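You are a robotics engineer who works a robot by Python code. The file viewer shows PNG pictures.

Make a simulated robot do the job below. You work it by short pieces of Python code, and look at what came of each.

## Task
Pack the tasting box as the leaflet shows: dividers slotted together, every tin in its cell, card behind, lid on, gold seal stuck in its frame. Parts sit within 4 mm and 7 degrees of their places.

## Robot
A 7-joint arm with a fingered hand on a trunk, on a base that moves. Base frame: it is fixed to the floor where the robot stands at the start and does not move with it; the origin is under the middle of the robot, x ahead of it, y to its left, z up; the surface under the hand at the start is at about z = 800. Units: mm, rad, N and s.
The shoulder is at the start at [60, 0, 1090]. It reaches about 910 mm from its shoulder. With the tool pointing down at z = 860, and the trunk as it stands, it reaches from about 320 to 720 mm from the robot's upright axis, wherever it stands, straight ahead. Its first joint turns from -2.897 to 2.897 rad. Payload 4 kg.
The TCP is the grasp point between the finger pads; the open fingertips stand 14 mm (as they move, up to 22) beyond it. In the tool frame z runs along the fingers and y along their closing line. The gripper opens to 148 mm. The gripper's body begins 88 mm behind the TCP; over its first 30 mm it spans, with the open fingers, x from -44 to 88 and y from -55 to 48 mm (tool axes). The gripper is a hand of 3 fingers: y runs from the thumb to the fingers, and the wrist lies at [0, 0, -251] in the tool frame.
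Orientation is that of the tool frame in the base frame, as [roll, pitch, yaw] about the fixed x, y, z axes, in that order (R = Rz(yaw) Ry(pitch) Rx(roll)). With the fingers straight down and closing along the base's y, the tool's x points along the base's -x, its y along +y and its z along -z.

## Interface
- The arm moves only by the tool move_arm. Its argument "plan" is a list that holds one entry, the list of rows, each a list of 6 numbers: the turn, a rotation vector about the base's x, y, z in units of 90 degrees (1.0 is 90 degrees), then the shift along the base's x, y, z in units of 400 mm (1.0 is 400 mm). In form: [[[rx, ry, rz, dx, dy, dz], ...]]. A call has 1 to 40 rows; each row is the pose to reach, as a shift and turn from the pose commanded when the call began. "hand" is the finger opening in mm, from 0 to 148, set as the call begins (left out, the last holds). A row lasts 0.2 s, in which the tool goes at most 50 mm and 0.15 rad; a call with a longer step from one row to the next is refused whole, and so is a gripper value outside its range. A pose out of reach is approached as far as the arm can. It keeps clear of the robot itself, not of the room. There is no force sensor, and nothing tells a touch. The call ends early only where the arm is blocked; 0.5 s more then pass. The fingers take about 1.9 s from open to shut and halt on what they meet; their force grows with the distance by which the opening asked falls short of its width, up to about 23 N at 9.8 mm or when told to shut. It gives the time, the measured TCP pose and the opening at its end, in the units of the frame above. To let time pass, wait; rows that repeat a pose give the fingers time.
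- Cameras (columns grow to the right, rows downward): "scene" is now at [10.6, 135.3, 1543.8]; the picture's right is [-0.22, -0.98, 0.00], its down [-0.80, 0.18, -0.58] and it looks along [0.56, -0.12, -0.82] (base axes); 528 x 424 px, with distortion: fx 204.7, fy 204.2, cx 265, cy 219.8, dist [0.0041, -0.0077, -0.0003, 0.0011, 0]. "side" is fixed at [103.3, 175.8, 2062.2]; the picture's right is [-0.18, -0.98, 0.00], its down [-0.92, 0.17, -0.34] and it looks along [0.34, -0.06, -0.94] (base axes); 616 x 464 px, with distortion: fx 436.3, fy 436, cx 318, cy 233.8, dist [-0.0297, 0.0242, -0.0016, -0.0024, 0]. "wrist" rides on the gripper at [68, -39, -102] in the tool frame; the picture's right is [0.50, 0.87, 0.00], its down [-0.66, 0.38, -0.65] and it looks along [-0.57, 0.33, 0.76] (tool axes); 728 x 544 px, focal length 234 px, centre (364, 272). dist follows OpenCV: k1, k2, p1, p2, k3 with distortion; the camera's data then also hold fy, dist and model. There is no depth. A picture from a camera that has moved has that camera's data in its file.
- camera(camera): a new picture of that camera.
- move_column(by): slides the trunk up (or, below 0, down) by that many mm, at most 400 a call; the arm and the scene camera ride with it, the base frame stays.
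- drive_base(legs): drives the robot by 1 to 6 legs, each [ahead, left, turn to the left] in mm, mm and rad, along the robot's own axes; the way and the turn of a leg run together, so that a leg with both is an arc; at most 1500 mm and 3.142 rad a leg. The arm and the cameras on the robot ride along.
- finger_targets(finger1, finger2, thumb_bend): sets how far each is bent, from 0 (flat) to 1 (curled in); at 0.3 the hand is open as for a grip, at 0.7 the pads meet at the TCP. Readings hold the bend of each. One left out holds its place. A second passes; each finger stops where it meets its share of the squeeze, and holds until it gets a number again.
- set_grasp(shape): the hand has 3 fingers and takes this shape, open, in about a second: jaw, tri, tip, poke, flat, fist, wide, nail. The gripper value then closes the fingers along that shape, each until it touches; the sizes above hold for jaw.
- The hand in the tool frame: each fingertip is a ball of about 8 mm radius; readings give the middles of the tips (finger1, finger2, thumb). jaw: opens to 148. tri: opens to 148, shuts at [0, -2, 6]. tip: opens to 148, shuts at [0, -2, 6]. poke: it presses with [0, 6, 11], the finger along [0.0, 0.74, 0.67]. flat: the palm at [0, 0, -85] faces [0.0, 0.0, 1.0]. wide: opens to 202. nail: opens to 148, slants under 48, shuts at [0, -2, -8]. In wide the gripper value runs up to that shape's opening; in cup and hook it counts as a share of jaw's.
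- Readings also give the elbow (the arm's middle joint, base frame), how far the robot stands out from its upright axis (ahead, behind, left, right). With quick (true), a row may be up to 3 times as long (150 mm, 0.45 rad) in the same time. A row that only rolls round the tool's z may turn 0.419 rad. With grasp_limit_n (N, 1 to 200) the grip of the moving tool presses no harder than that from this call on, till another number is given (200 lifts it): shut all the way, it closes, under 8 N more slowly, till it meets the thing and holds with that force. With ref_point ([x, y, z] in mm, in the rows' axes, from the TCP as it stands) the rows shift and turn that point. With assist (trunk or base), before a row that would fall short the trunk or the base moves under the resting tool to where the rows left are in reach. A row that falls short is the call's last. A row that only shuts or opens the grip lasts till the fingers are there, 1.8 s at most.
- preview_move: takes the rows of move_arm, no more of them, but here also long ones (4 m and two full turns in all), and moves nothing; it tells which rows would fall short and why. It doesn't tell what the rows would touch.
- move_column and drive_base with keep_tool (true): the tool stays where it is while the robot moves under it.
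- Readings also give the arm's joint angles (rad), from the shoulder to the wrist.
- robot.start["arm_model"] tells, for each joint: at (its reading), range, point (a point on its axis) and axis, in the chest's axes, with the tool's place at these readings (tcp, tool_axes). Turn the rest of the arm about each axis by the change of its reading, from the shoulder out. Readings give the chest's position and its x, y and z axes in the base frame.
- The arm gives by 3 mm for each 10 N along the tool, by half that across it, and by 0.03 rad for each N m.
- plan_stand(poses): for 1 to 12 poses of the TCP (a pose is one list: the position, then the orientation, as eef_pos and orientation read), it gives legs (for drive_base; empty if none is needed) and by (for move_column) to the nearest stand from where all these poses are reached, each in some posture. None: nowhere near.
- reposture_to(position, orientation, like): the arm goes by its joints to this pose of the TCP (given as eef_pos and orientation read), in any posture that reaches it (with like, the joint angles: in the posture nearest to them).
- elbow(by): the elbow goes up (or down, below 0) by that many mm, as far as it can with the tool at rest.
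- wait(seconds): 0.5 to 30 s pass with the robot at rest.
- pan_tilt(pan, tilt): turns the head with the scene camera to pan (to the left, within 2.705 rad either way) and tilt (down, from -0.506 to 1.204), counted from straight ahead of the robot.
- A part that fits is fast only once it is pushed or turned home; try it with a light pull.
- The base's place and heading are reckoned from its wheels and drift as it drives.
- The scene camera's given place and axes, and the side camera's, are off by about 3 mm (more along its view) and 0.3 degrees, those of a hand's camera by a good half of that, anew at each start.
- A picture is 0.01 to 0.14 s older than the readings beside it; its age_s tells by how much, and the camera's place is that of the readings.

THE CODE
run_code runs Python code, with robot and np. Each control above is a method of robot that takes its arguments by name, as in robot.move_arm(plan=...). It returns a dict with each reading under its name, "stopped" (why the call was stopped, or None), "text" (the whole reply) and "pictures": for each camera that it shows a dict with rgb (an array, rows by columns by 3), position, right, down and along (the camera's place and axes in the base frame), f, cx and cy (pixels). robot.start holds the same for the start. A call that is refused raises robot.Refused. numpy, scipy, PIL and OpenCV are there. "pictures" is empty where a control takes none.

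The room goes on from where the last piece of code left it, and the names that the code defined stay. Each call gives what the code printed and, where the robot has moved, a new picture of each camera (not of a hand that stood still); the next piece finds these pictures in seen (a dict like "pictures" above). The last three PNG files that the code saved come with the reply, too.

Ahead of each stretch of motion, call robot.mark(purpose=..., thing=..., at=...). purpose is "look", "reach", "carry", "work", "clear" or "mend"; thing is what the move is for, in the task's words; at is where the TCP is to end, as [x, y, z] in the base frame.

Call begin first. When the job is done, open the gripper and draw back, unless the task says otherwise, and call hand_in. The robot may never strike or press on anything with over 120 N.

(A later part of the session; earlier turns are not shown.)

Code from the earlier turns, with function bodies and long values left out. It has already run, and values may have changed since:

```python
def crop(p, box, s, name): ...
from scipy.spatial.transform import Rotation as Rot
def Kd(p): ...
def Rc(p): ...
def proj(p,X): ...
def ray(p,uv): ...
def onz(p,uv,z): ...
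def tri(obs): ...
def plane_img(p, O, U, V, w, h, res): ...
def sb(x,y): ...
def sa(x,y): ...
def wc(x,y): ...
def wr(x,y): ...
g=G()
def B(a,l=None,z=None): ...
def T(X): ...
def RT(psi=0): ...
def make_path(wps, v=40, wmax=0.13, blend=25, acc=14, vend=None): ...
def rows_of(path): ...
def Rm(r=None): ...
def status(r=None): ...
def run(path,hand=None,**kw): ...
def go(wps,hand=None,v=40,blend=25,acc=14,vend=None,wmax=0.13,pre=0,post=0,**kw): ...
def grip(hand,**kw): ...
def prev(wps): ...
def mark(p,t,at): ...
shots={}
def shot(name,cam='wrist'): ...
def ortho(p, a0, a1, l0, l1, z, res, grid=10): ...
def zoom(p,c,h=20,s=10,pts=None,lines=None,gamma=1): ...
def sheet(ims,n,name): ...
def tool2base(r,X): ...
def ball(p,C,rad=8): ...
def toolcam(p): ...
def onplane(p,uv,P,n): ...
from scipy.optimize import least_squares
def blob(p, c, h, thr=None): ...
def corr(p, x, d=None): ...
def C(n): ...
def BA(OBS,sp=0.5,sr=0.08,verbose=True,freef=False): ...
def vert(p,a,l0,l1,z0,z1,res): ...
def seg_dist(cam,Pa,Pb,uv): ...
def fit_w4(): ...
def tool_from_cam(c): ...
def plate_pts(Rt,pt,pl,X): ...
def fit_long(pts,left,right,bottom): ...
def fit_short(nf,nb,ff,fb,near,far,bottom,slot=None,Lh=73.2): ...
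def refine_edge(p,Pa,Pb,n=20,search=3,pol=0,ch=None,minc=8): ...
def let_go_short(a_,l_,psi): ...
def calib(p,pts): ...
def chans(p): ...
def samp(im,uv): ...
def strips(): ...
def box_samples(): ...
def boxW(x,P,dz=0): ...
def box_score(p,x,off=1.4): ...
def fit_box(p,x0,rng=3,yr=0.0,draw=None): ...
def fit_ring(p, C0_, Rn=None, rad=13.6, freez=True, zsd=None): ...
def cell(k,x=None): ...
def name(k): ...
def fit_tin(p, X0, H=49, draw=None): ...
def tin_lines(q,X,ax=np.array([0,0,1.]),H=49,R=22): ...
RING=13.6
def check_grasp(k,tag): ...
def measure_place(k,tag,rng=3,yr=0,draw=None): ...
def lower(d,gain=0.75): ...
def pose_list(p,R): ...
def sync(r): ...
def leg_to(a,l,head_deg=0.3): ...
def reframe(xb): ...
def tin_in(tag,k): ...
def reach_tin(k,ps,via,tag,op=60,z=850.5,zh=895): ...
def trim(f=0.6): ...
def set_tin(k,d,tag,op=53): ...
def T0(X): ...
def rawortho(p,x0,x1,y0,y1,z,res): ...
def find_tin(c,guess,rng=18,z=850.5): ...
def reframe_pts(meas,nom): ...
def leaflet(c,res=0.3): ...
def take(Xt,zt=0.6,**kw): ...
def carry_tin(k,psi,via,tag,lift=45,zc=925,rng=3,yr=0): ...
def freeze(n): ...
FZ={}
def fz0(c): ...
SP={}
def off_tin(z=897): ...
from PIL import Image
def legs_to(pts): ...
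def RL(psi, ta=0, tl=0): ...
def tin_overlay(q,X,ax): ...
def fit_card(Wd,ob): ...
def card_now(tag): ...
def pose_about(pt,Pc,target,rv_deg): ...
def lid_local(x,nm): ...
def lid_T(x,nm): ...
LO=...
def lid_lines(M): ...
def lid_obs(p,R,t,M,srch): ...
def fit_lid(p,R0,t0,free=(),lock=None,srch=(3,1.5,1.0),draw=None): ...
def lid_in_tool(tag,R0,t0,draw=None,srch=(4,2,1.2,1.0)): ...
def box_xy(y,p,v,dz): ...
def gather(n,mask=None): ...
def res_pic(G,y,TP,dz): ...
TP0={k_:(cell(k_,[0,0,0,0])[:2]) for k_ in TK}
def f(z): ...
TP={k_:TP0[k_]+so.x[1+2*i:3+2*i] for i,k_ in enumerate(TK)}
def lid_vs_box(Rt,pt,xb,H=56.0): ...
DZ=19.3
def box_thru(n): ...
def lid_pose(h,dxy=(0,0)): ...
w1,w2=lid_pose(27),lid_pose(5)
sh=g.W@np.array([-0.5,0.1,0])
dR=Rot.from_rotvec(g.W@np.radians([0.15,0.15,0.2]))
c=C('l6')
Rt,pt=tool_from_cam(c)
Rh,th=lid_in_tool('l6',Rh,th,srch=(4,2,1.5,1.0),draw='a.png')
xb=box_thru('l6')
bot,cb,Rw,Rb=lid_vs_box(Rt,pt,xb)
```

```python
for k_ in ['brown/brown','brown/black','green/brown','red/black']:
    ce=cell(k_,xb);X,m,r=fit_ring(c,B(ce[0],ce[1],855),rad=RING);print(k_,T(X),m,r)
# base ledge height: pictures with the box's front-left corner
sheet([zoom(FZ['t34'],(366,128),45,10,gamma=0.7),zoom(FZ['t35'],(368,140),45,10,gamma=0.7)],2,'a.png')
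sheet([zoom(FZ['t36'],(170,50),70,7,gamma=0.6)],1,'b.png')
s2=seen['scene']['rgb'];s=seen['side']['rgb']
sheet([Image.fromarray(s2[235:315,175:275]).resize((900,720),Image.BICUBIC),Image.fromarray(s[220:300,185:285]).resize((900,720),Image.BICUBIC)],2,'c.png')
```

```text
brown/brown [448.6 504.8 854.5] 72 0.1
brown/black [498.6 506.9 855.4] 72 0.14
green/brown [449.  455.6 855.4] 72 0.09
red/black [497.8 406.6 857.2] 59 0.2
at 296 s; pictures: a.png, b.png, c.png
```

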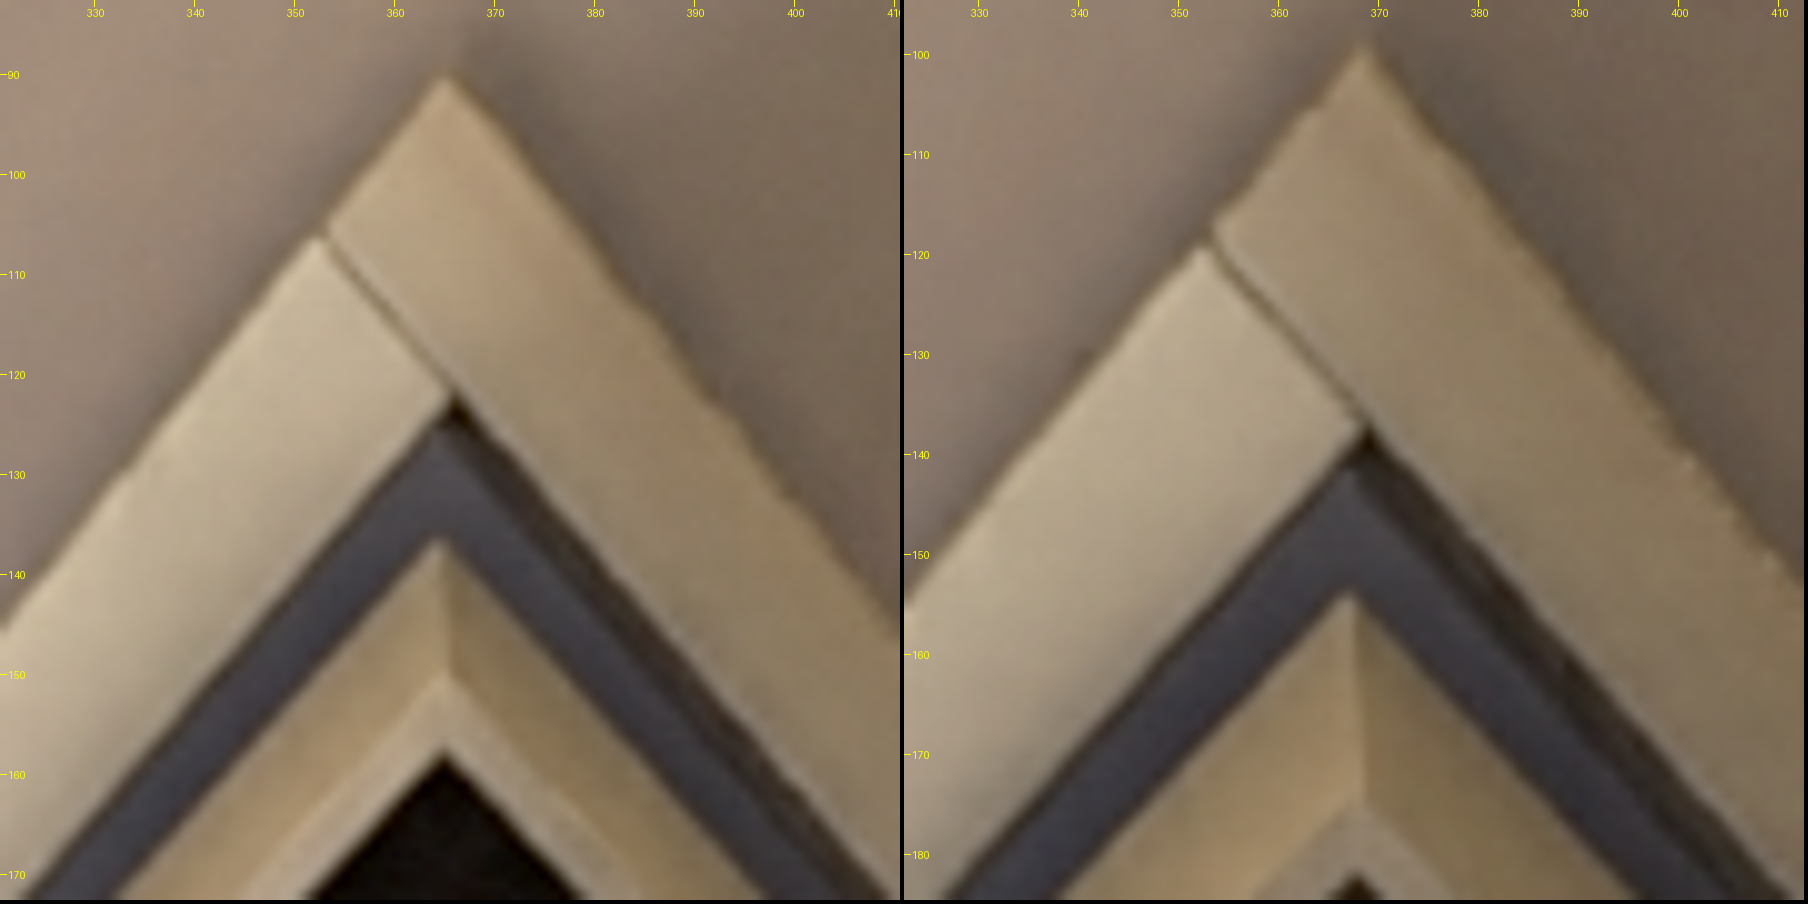

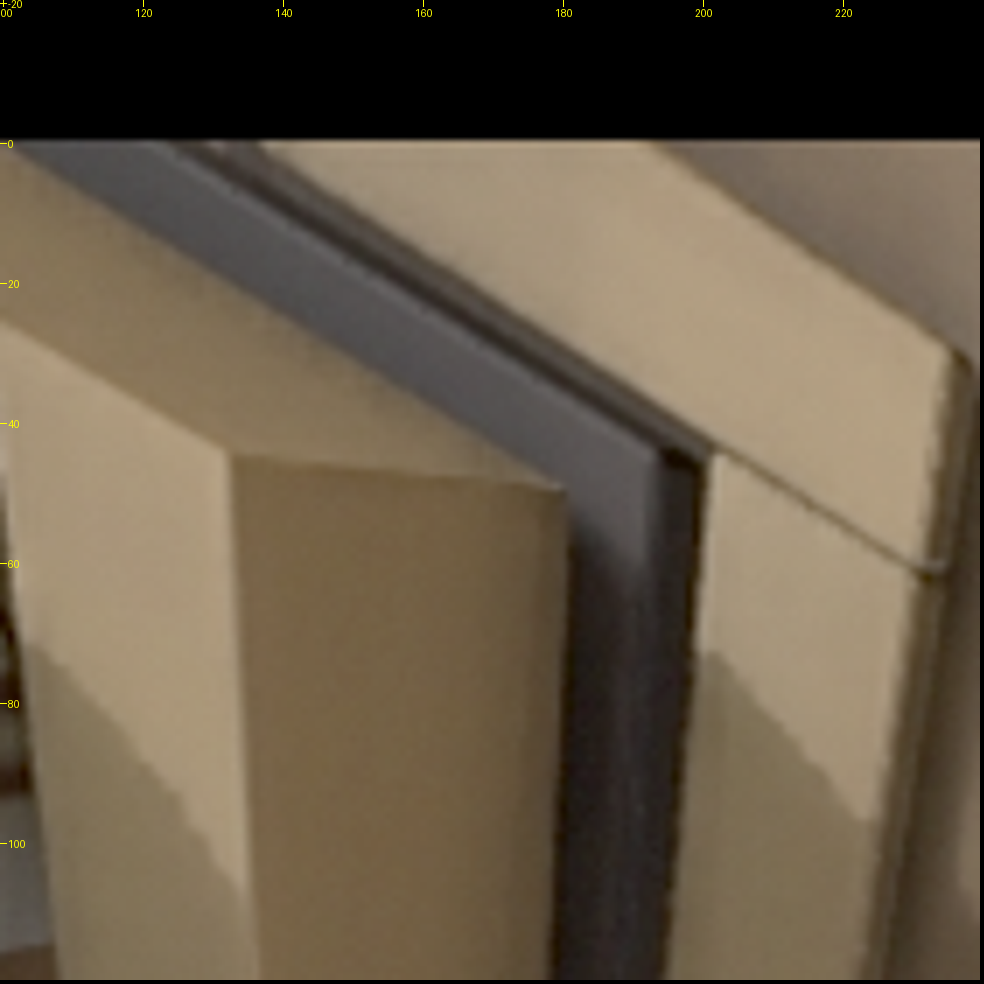

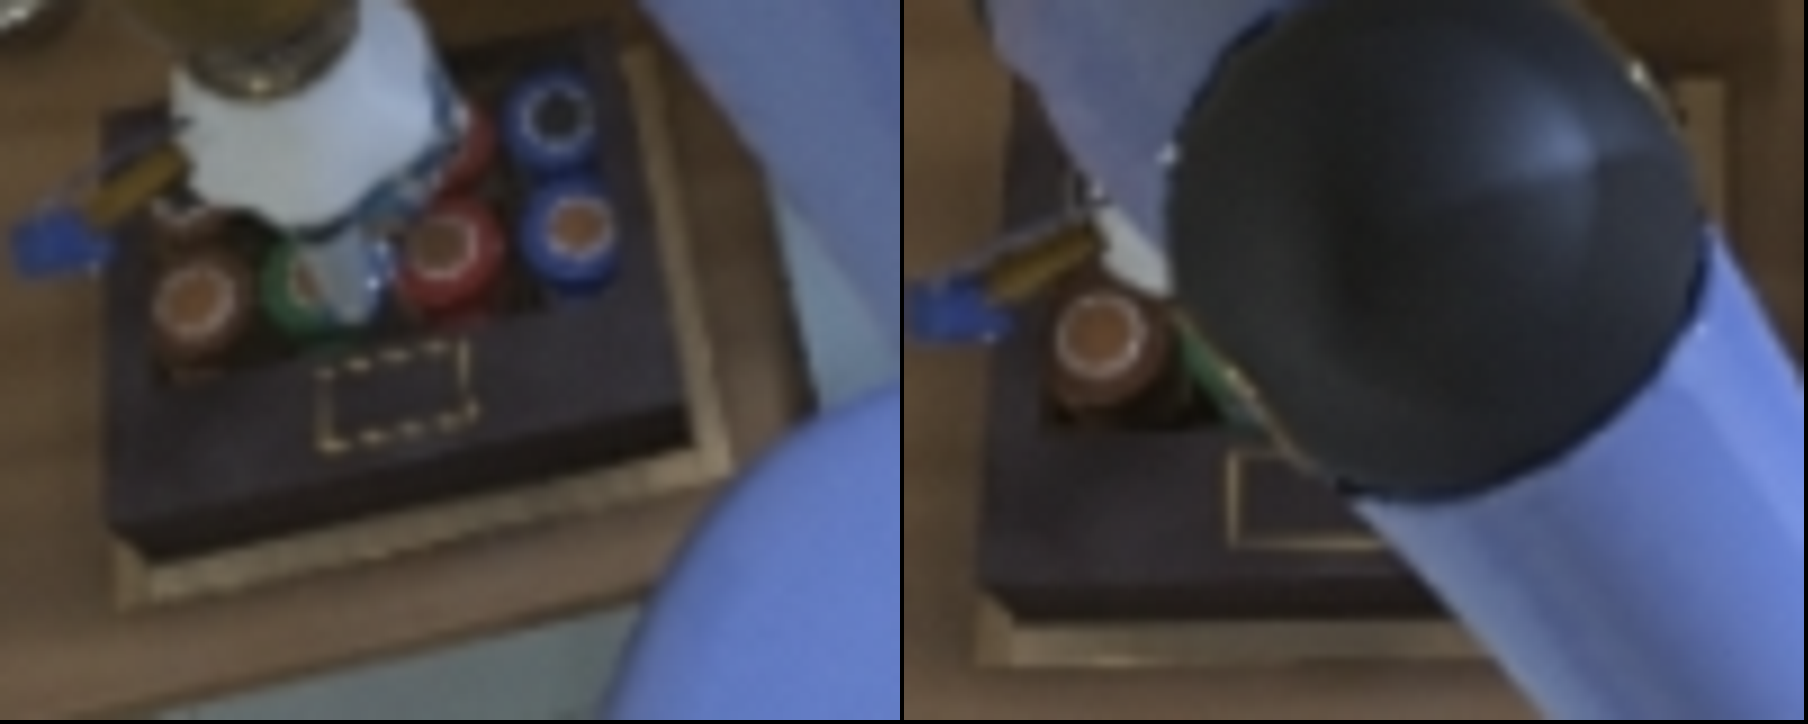

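```python
def vert_z(p,top,bot,zt):
    X=onz(p,np.array([top],float),zt)[0]
    s_=least_squares(lambda z:proj(p,[X[0],X[1],z[0]])[0]-bot,[zt-30]);return np.round(X,1),round(s_.x[0],1),np.round(s_.fun,1)
X,zb,r=vert_z(FZ['t36'],(132,44.5),(180.3,49),836.7);print(X,zb,r,'ledge corner',np.round(onz(FZ['t36'],np.array([(192.5,44.)]),zb)[0]-X,1))
X,zb,r=vert_z(FZ['t35'],(368.3,174),(366.8,153.5),837.1);print(X,zb,r,'ledge corner',np.round(onz(FZ['t35'],np.array([(366.8,141.)]),zb)[0]-X,1))
for n in ('t34','t35'):
    print(n,vert_z(FZ[n],LO[n]['top.F.R'],LO[n]['bot.F.R'],857.2),vert_z(FZ[n],LO[n]['top.B.R'],LO[n]['bot.B.R'],857.2))
```

```text
[534.4 533.4 836.7] 807.6 [-0.1  0.7] ledge corner [  4.5   4.8 -29.1]
[371.7 533.1 837.1] 806.0 [ 0.4 -0. ] ledge corner [ -5.    4.5 -31.1]
t34 (array([387.2, 626.3, 857.2]), np.float64(801.5), array([0. , 0.3])) (array([557. , 618.9, 857.2]), np.float64(800.9), array([ 0., -0.]))
t35 (array([388.2, 625.5, 857.2]), np.float64(801.1), array([0.1, 0.7])) (array([557.1, 618.1, 857.2]), np.float64(800.9), array([ 0.2, -0.3]))
at 296 s; pictures: none, as the robot has not moved
```

```python
z0=g.p.copy()
go([(z0+[0,0,-3.5],g.R)],v=2,acc=2,vend=1)
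shot('l7');c=C('l7');Rt,pt=tool_from_cam(c)
Rh,th=lid_in_tool('l7',Rh,th,srch=(4,2,1.5,1.0))
xb=box_thru('l7');bot,cb,Rw,Rb=lid_vs_box(Rt,pt,xb);print('lid top',T(Rt.apply(th)+pt))
print(SP)
ims=[]
for n in ['s1','t22','d2','t24','t25','t23']:
    ims.append(Image.fromarray(shots[n]['rgb']))
sheet(ims,2,'a.png')
```

```text
t 296.4 T [456.6 431.4 878.5] err [ 0.  -0.6  9.8] rot err deg [ 0.15 -0.68  0.13] open 10.2 stop None
  tips [[5.9, 4.5, 3.5], [-4.1, 5.0, 3.4], [-0.2, -11.1, 3.6]] q [-0.737, 0.415, -0.038, 2.169, 0.031, 0.585, 0.691] chest [156.8, 176.8, 1089.4]
{'ha+': (53, 0.07), 'ha-': (55, -0.01), 'hl+': (26, 0.19), 'hl-': (1, 0.19), 'wb+': (16, -0.3), 'wf+': (31, 0.06), 'wl+': (30, -0.11), 'wl-': (4, -0.08), 'fb+': (17, 0.01), 'ff+': (17, 0.0), 'fl+': (9, -0.07), 'fl-': (9, -0.0)} 302
lid in tool [-0.43 -3.63 14.35] [-1.46  0.97 -1.13]
box [449.02 432.69 834.75   0.44] n 30 28 rms 0.1
box [448.96 432.26 834.72   0.32] ['brown/brown', 'brown/black', 'green/brown'] 48 [-0.13 -0.92  0.29 -0.92 -0.32 -1.4 ]
skirt centre rel. rim centre [ -0.68  -0.57 -27.54] turn [ 0.04 -0.29  0.13]
lid top [451.7 431.7 863.2]
{'seal out W': array([ 594.67545898, -345.06205559,  859.50079402]), 'seal out E': array([ 548.84665752, -366.10630047,  856.01804788]), 'seal in W': array([ 604.42517066, -370.46018317,  859.85498656]), 'seal in E': array([ 556.72854066, -386.16626727,  860.81246843]), 'liner BL': array([ 613.16717103, -351.21690519,  858.90333288]), 'liner FL': array([ 538.95585782, -381.68661536,  857.62523186]), 'liner BR': array([ 635.96009373, -407.03334768,  860.00353371]), 'liner FR': array([ 562.69376906, -439.71089437,  858.31520287]), 'block foot BL': array([ 618.11081603, -363.83956476,  793.9785119 ]), 'block foot FL': array([ 543.79124315, -392.19488972,  796.23637788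]), 'bar hole': array([ 637.93425827, -650.25722998,  823.91066277]), 'crank eye': array([ 592.07607481, -604.41852114,  821.41099248]), 'tin': array([ 638.49731171, -524.2029761 ,  848.84746673])}
at 296 s; pictures: scene, wrist, side, a.png
```

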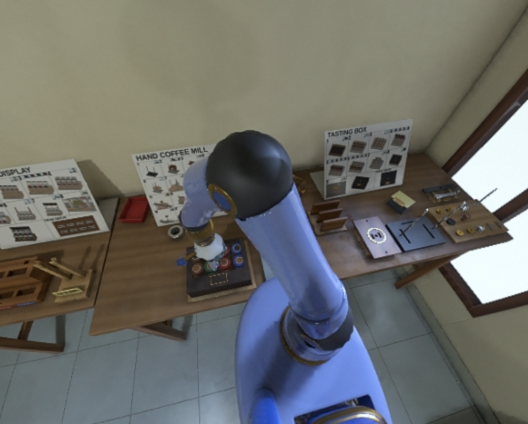

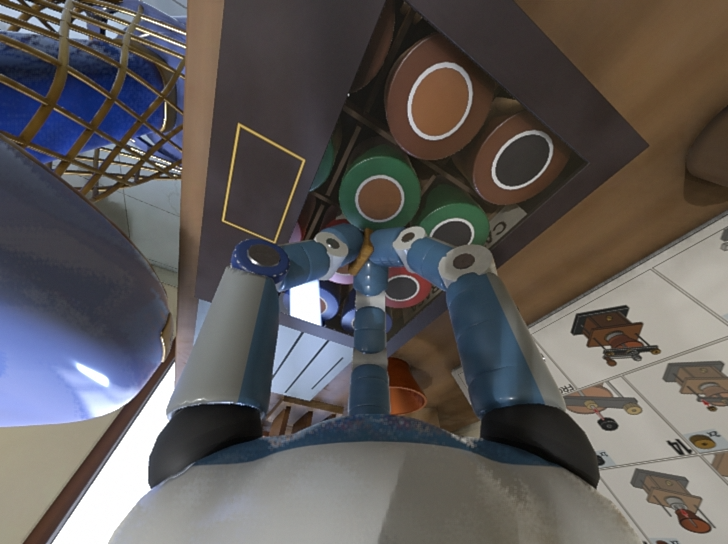

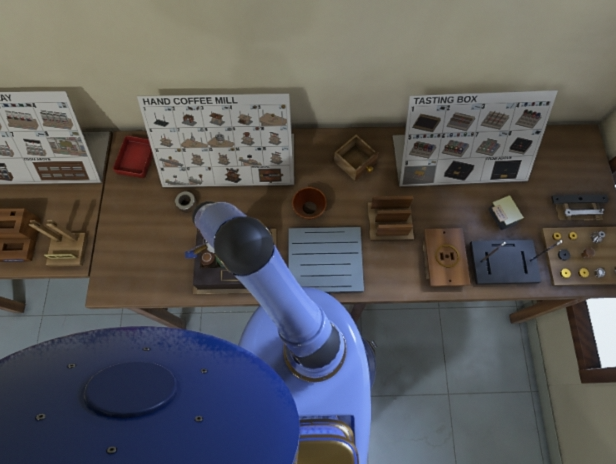

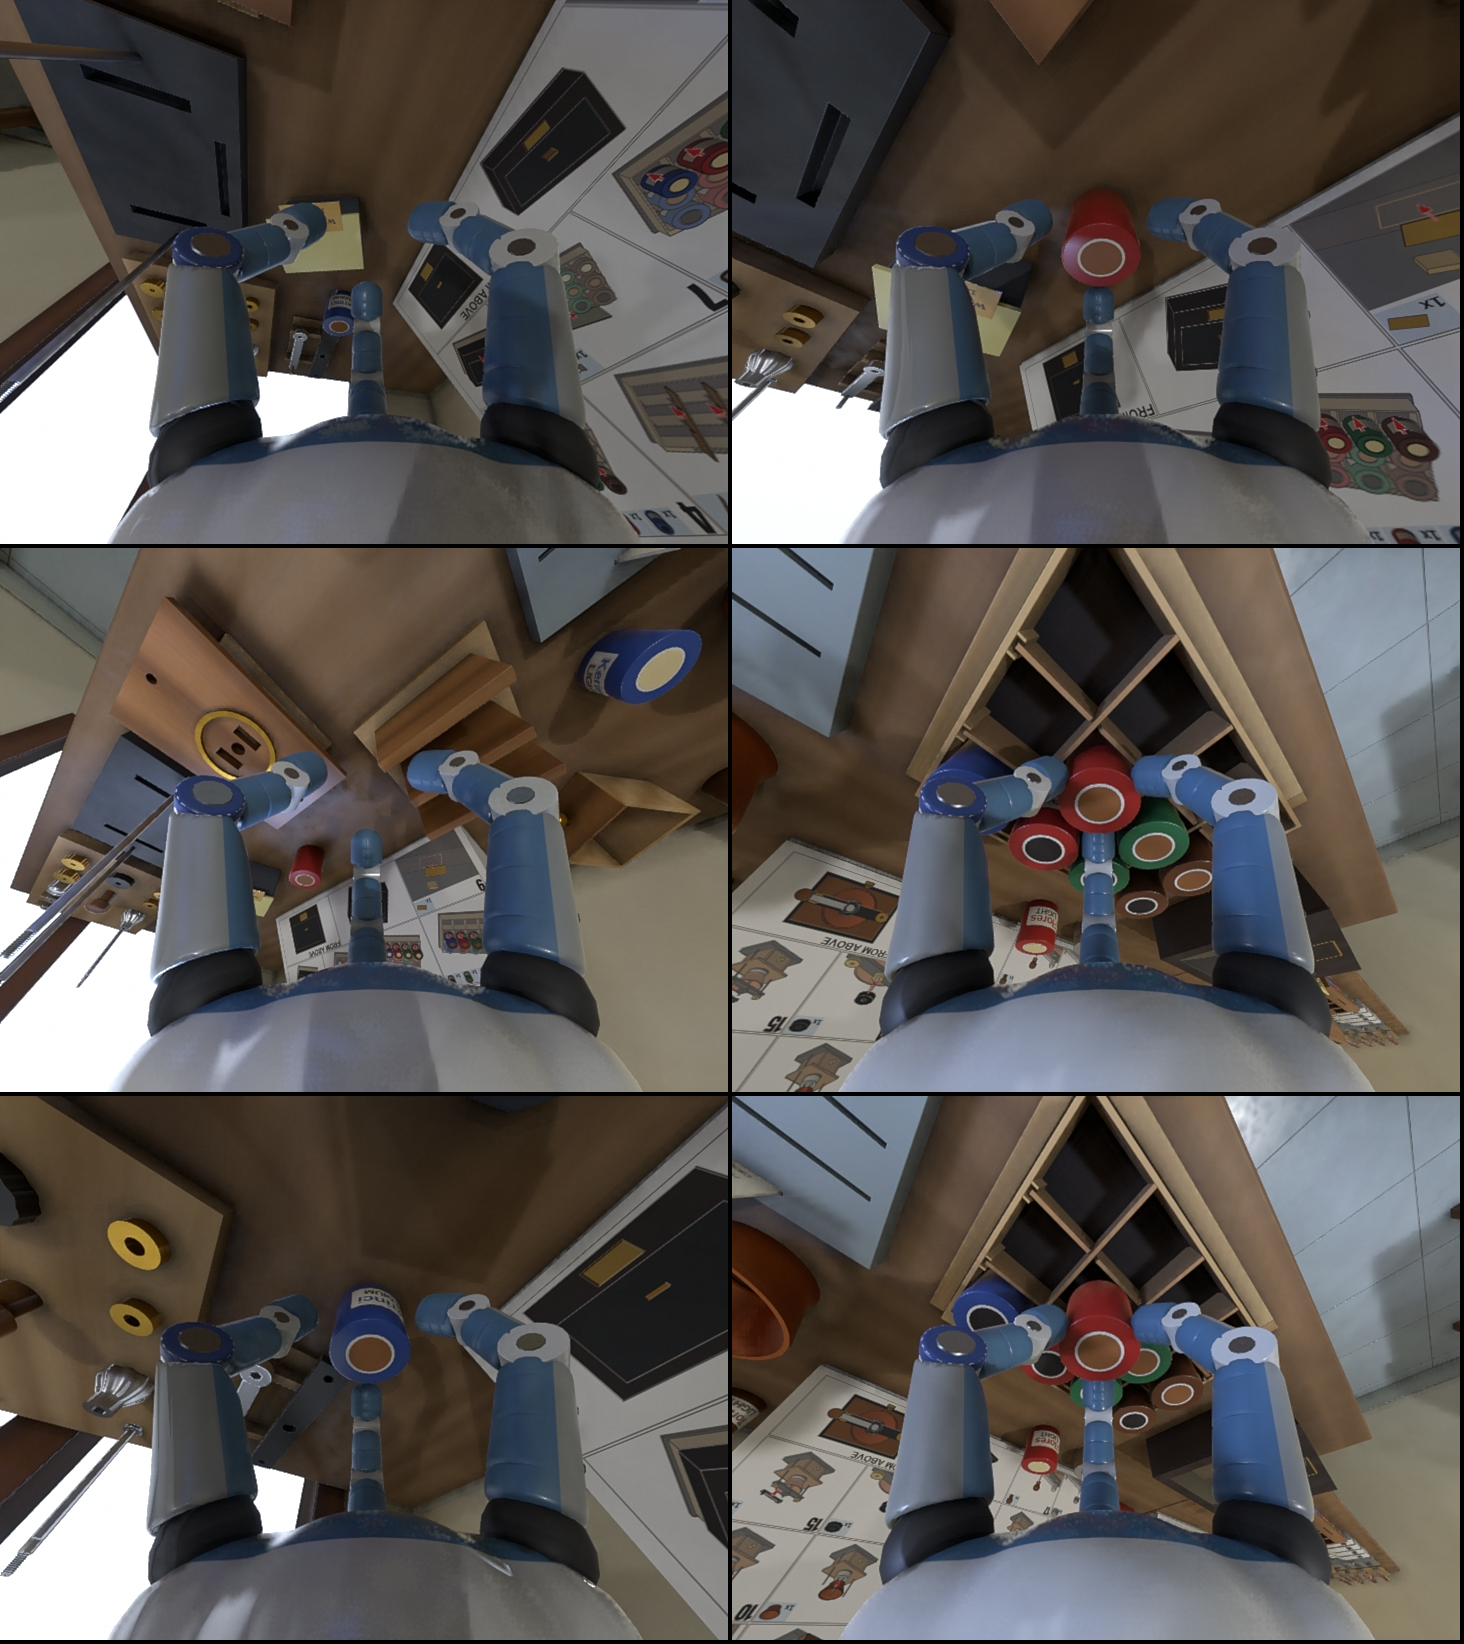

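```python
sheet([zoom(FZ['s1'],(322,232),50,9,gamma=0.7),zoom(FZ['t22'],(222,305),85,5,gamma=0.7)],2,'a.png')
sheet([zoom(FZ['t22'],(668,230),60,7,gamma=0.7),zoom(FZ['d2'],(440,322),50,8,gamma=0.7)],2,'b.png')
s2=seen['scene']['rgb'];s=seen['side']['rgb']
sheet([Image.fromarray(s2[180:230,380:430]).resize((800,800),Image.BICUBIC),Image.fromarray(s[185:235,482:532]).resize((800,800),Image.BICUBIC)],2,'c.png')
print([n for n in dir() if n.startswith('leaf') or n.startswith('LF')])
```

```text
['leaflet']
at 296 s; pictures: a.png, b.png, c.png
```

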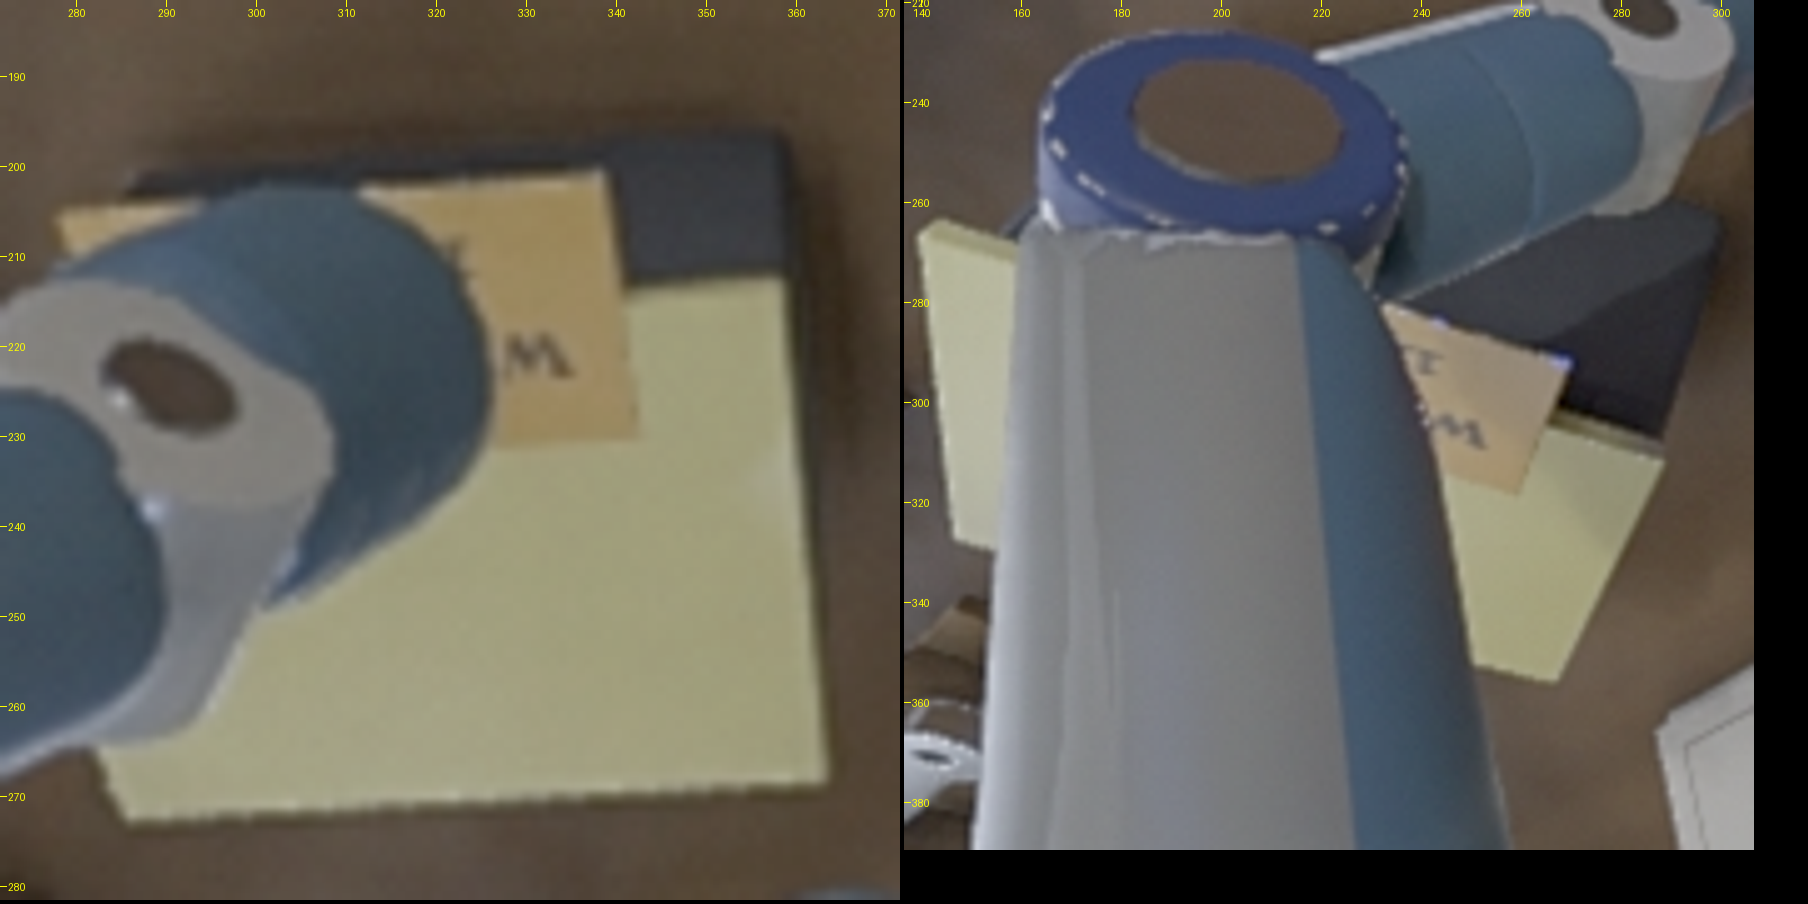

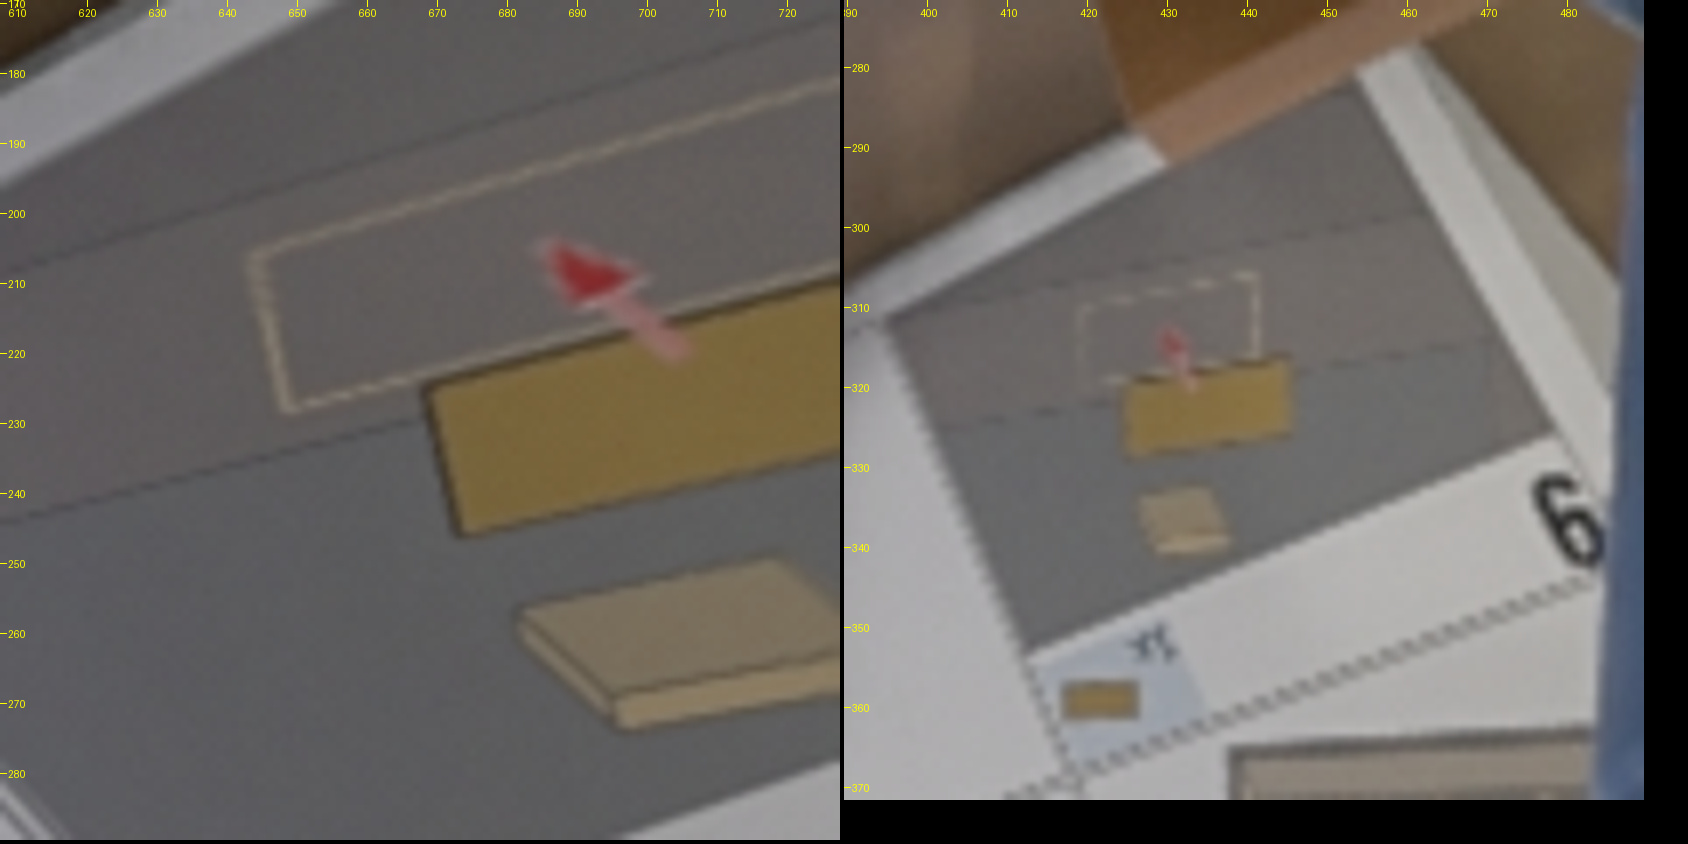

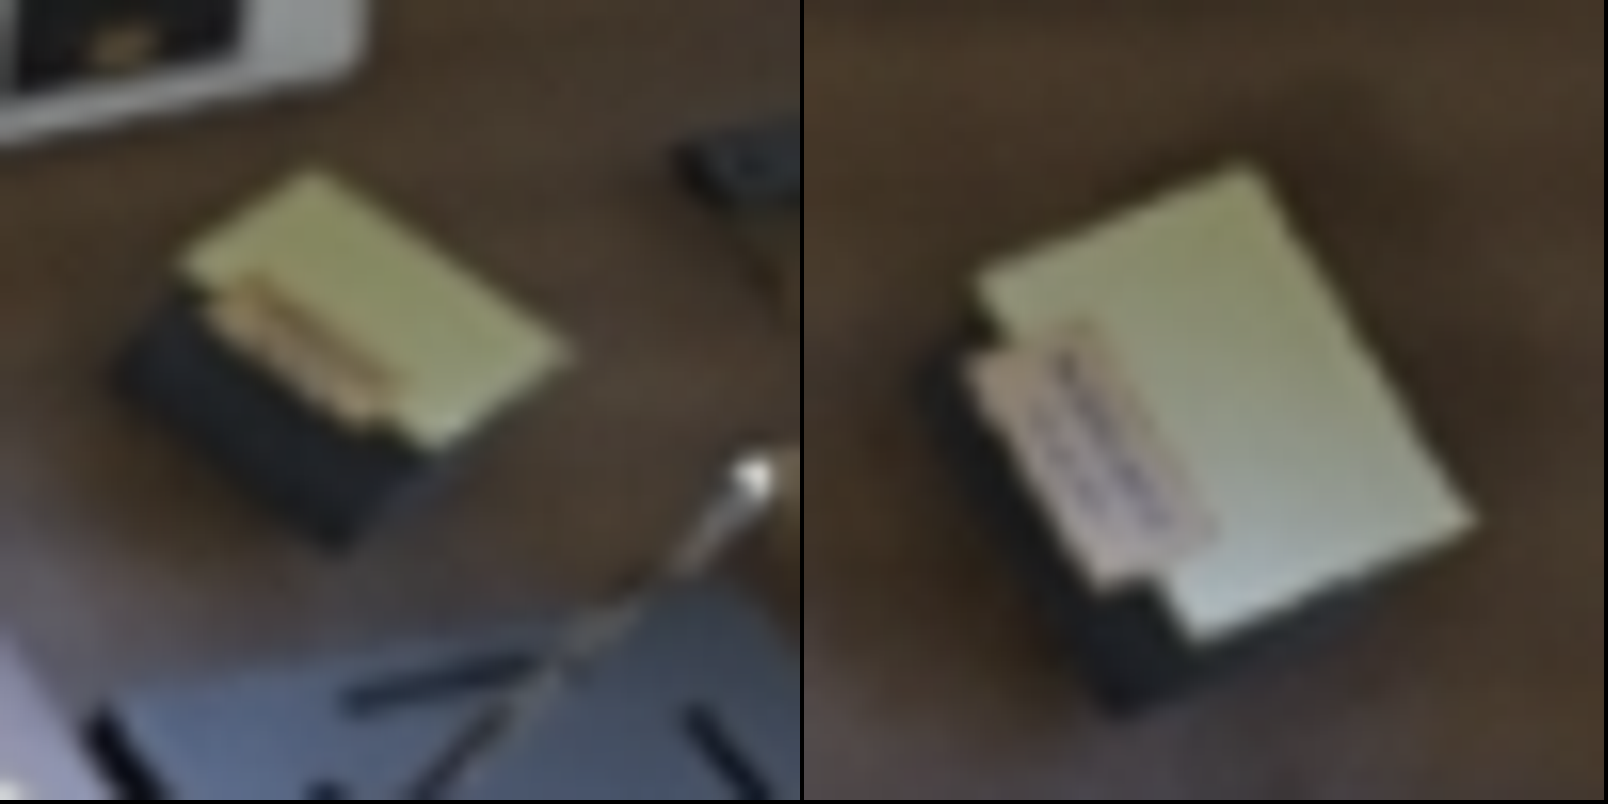

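```python
am=robot.start['arm_model'];print(am)
q=FZ['s1'];print(q['position'])
def orthoT(p,a0,a1,l0,l1,z,res,grid=10):
    W_,O_=g.W,g.O;g.W=np.eye(3);g.O=np.zeros(3)
    try: return ortho(p,a0,a1,l0,l1,z,res,grid)
    finally: g.W,g.O=W_,O_
sheet([orthoT(FZ[n],520,660,-460,-320,859,0.16).point(lambda v:int(255*(v/255)**0.7)) for n in ('s1','t22')],2,'a.png')
print('foot BL',onz(q,np.array([(359,196.)]),800),'foot FL',onz(q,np.array([(286.5,200.5)]),800),'liner BL',onz(q,np.array([(358.5,212.3)]),858.3))
print('t22 foot',onz(FZ['t22'],np.array([(300.,262.)]),800),'liner',onz(FZ['t22'],np.array([(288.7,311.5),(139.5,267)]),858.3))
```

```text
{'at': [-0.10891, -0.05794, -0.52918, 2.15269, -0.03403, 1.03917, -1.97309], 'range': [[-2.86234, 2.86234], [-1.46608, 2.05949], [-2.56563, 2.56563], [0.03491, 2.56563], [-2.86234, 2.86234], [-2.00713, 2.00713], [-3.00197, 3.00197]], 'point': [[60.0, 0.0, -161.7], [60.0, 0.0, 0.2], [54.2, -0.7, 101.0], [73.9, -17.1, 338.1], [172.5, -60.4, 317.1], [347.0, -134.6, 205.6], [346.9, -134.6, 135.6]], 'axis': [[0.0, 0.0, -1.0], [-0.1087, 0.9941, 0.0], [-0.0576, -0.0063, 0.9983], [0.4072, 0.9129, 0.0293], [0.7932, -0.3375, -0.5069], [0.3915, 0.9202, -0.0001], [0.0, -0.0001, -1.0]], 'slides': [False, False, False, False, False, False, False], 'tcp': [346.9, -134.6, -45.1], 'tool_axes': [[-1.0, 0.0, 0.0], [0.0, 1.0, -0.0001], [0.0, -0.0001, -1.0]]}
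[ 589.72370081 -263.07535382 1041.41557805]
foot BL [[ 617.7454904  -360.76587935  800.        ]] foot FL [[ 544.89012063 -389.67905128  800.        ]] liner BL [[ 614.8287302  -350.93249961  858.3       ]]
t22 foot [[ 614.41545084 -359.57955467  800.        ]] liner [[ 613.52227453 -351.86814455  858.3       ]
 [ 538.85521225 -382.61671046  858.3       ]]
at 296 s; pictures: a.png
```

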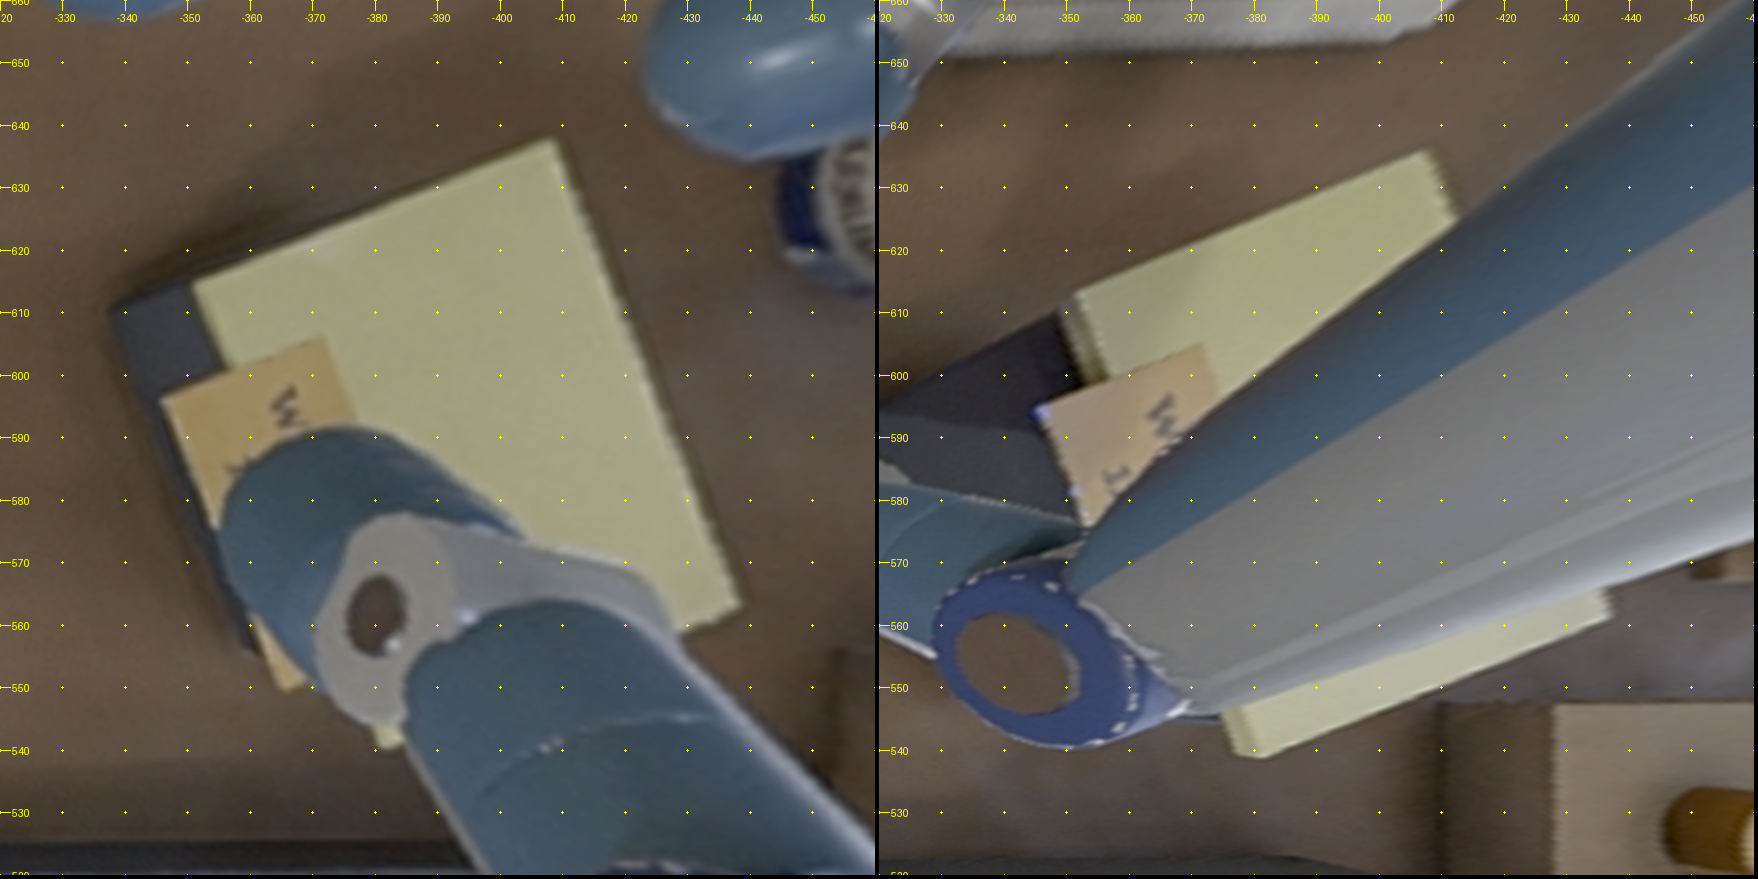

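```python
def RH(u,pitch):
    # hand pointing toward u (deg, table), pitched down by pitch; thumb on top
    u,p_=np.radians([u,pitch]);z=np.array([np.cos(u)*np.cos(p_),np.sin(u)*np.cos(p_),-np.sin(p_)]);y=np.array([-np.cos(u)*np.sin(p_),-np.sin(u)*np.sin(p_),-np.cos(p_)])
    return Rot.from_matrix(g.W@np.c_[np.cross(y,z),y,z])
print(np.round((RH(180,90)*RT(0).inv()).magnitude(),4))
PT=np.array(am['point']);AX=np.array(am['axis']);AX/=np.linalg.norm(AX,axis=1)[:,None];Q0=np.array(am['at']);RNG=np.array(am['range'])
def fk(q):
    R=Rot.identity();t=np.zeros(3);pts=[];axs=[]
    for i in range(7):
        pts.append(R.apply(PT[i])+t);axs.append(R.apply(AX[i]))
        Ri=Rot.from_rotvec(AX[i]*(q[i]-Q0[i]));t=t+R.apply(PT[i]-Ri.apply(PT[i]));R=R*Ri
    Rc_=np.array(g.last['chest axes']).T;pc=np.array(g.last['chest position'])
    W_=lambda X:np.array(X)@Rc_.T+pc
    return W_(R.apply(am['tcp'])+t),Rot.from_matrix(Rc_)*R*Rot.from_matrix(np.array(am['tool_axes']).T),W_(pts),np.array(axs)@Rc_.T
def sim_path(P,q):
    q=np.array(q,float);out=[]
    for p_,R_ in P:
        for it in range(6):
            p0,R0_,pts,axs=fk(q);e=np.r_[(p_-p0)/300,(R_*R0_.inv()).as_rotvec()]
            J=np.r_[np.cross(axs,p0-pts).T/300,axs.T];q=q+J.T@np.linalg.solve(J@J.T+1e-4*np.eye(6),e)
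        out.append(q.copy())
    return np.array(out)
print(np.round(fk(g.last['joint angles'])[0]-g.last['eef_pos'],1))
Ms=np.array([573.0,-355.5,859.3]);Rs=RH(287,25);zt=Rs.apply([0,0,1])
pre=B(*Ms)-45*zt
wp=[(g.p+[0,0,45],g.R),(B(490,300,950),RH(215,84)),(B(520,40,965),RH(265,58)),(B(*Ms)-150*zt+[0,0,8],RH(287,30)),(pre,Rs)]
P=make_path(wp,v=44,blend=30,acc=10,vend=5);Q=sim_path(P,g.last['joint angles']);print(len(P));print(np.round(Q[::2],2))
r=robot.preview_move(plan=[rows_of(P)]);print(r['text'])
wp2=wp+[(B(*Ms),Rs),(B(*Ms)-100*zt+[0,0,25],RH(287,30)),(B(500,0,965),RH(305,48)),(B(420,400,930),RH(350,60)),(B(392,431,885),RH(354,62))]
P2=make_path(wp2,v=150,wmax=0.3,blend=30,acc=300);Q=sim_path(make_path(wp2),g.last['joint angles']);print(np.round(Q[len(P)::2],2))
print(len(P2));r=robot.preview_move(plan=[rows_of(P2)]);print(r['text'])
```

```text
0.0
[-0.3  1.4 -0.7]
29
[[-0.73  0.43 -0.04  2.16  0.04  0.59  0.68]
 [-0.72  0.34 -0.04  2.15  0.03  0.69  0.65]
 [-0.59  0.28 -0.02  2.18  0.01  0.75  0.35]
 [-0.44  0.23 -0.02  2.19 -0.01  0.81 -0.03]
 [-0.34  0.22 -0.05  2.17 -0.09  0.89 -0.35]
 [-0.27  0.23 -0.09  2.16 -0.24  0.93 -0.58]
 [-0.21  0.25 -0.14  2.17 -0.42  0.93 -0.78]
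 [-0.16  0.26 -0.19  2.19 -0.62  0.87 -0.96]
 [-0.11  0.3  -0.29  2.24 -0.91  0.73 -0.98]
 [-0.09  0.41 -0.47  2.27 -1.39  0.54 -0.72]
 [ 0.01  0.58 -0.58  2.26 -2.1   0.49 -0.18]
 [ 0.22  0.71 -0.5   2.16 -2.47  0.61  0.06]
 [ 0.32  0.85 -0.47  2.03 -2.53  0.64  0.12]
 [ 0.36  0.93 -0.46  1.93 -2.55  0.64  0.14]
 [ 0.38  0.96 -0.46  1.9  -2.55  0.65  0.14]]
every row is in reach
fingertips at the last pose, as now bent (base frame): [[509.0, -399.0, 874.0], [519.0, -398.0, 874.0], [516.0, -406.0, 888.0]]
[[ 0.2   0.61 -0.52  2.22 -2.52  0.52  0.02]
 [ 0.05  0.43 -0.55  2.4  -2.47  0.48 -0.08]
 [-0.18  0.24 -0.62  2.54 -2.24  0.42 -0.32]
 [-0.41  0.05 -0.64  2.65 -1.84  0.44 -0.68]
 [-0.55 -0.05 -0.51  2.74 -1.67  0.52 -0.76]
 [-0.71 -0.08 -0.34  2.78 -1.48  0.57 -0.8 ]
 [-0.86 -0.05 -0.19  2.76 -1.3   0.59 -0.82]
 [-0.98  0.02 -0.07  2.68 -1.17  0.59 -0.85]
 [-1.07  0.12  0.02  2.57 -1.1   0.57 -0.89]
 [-1.14  0.26  0.05  2.54 -1.22  0.52 -0.7 ]]
15
would fall short: row 12, 13, 14, 15 (row 12: joint 4 at its end (1 is at the shoulder); short by 110.0 mm and 0.209 rad; another posture of the arm reaches the last pose; with assist the robot looks for a place from which the rows are in reach)
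fingertips at the last pose, as now bent (base frame): [[459.0, 362.0, 881.0], [462.0, 372.0, 881.0], [475.0, 364.0, 888.0]]
at 296 s; pictures: scene, wrist, side
```

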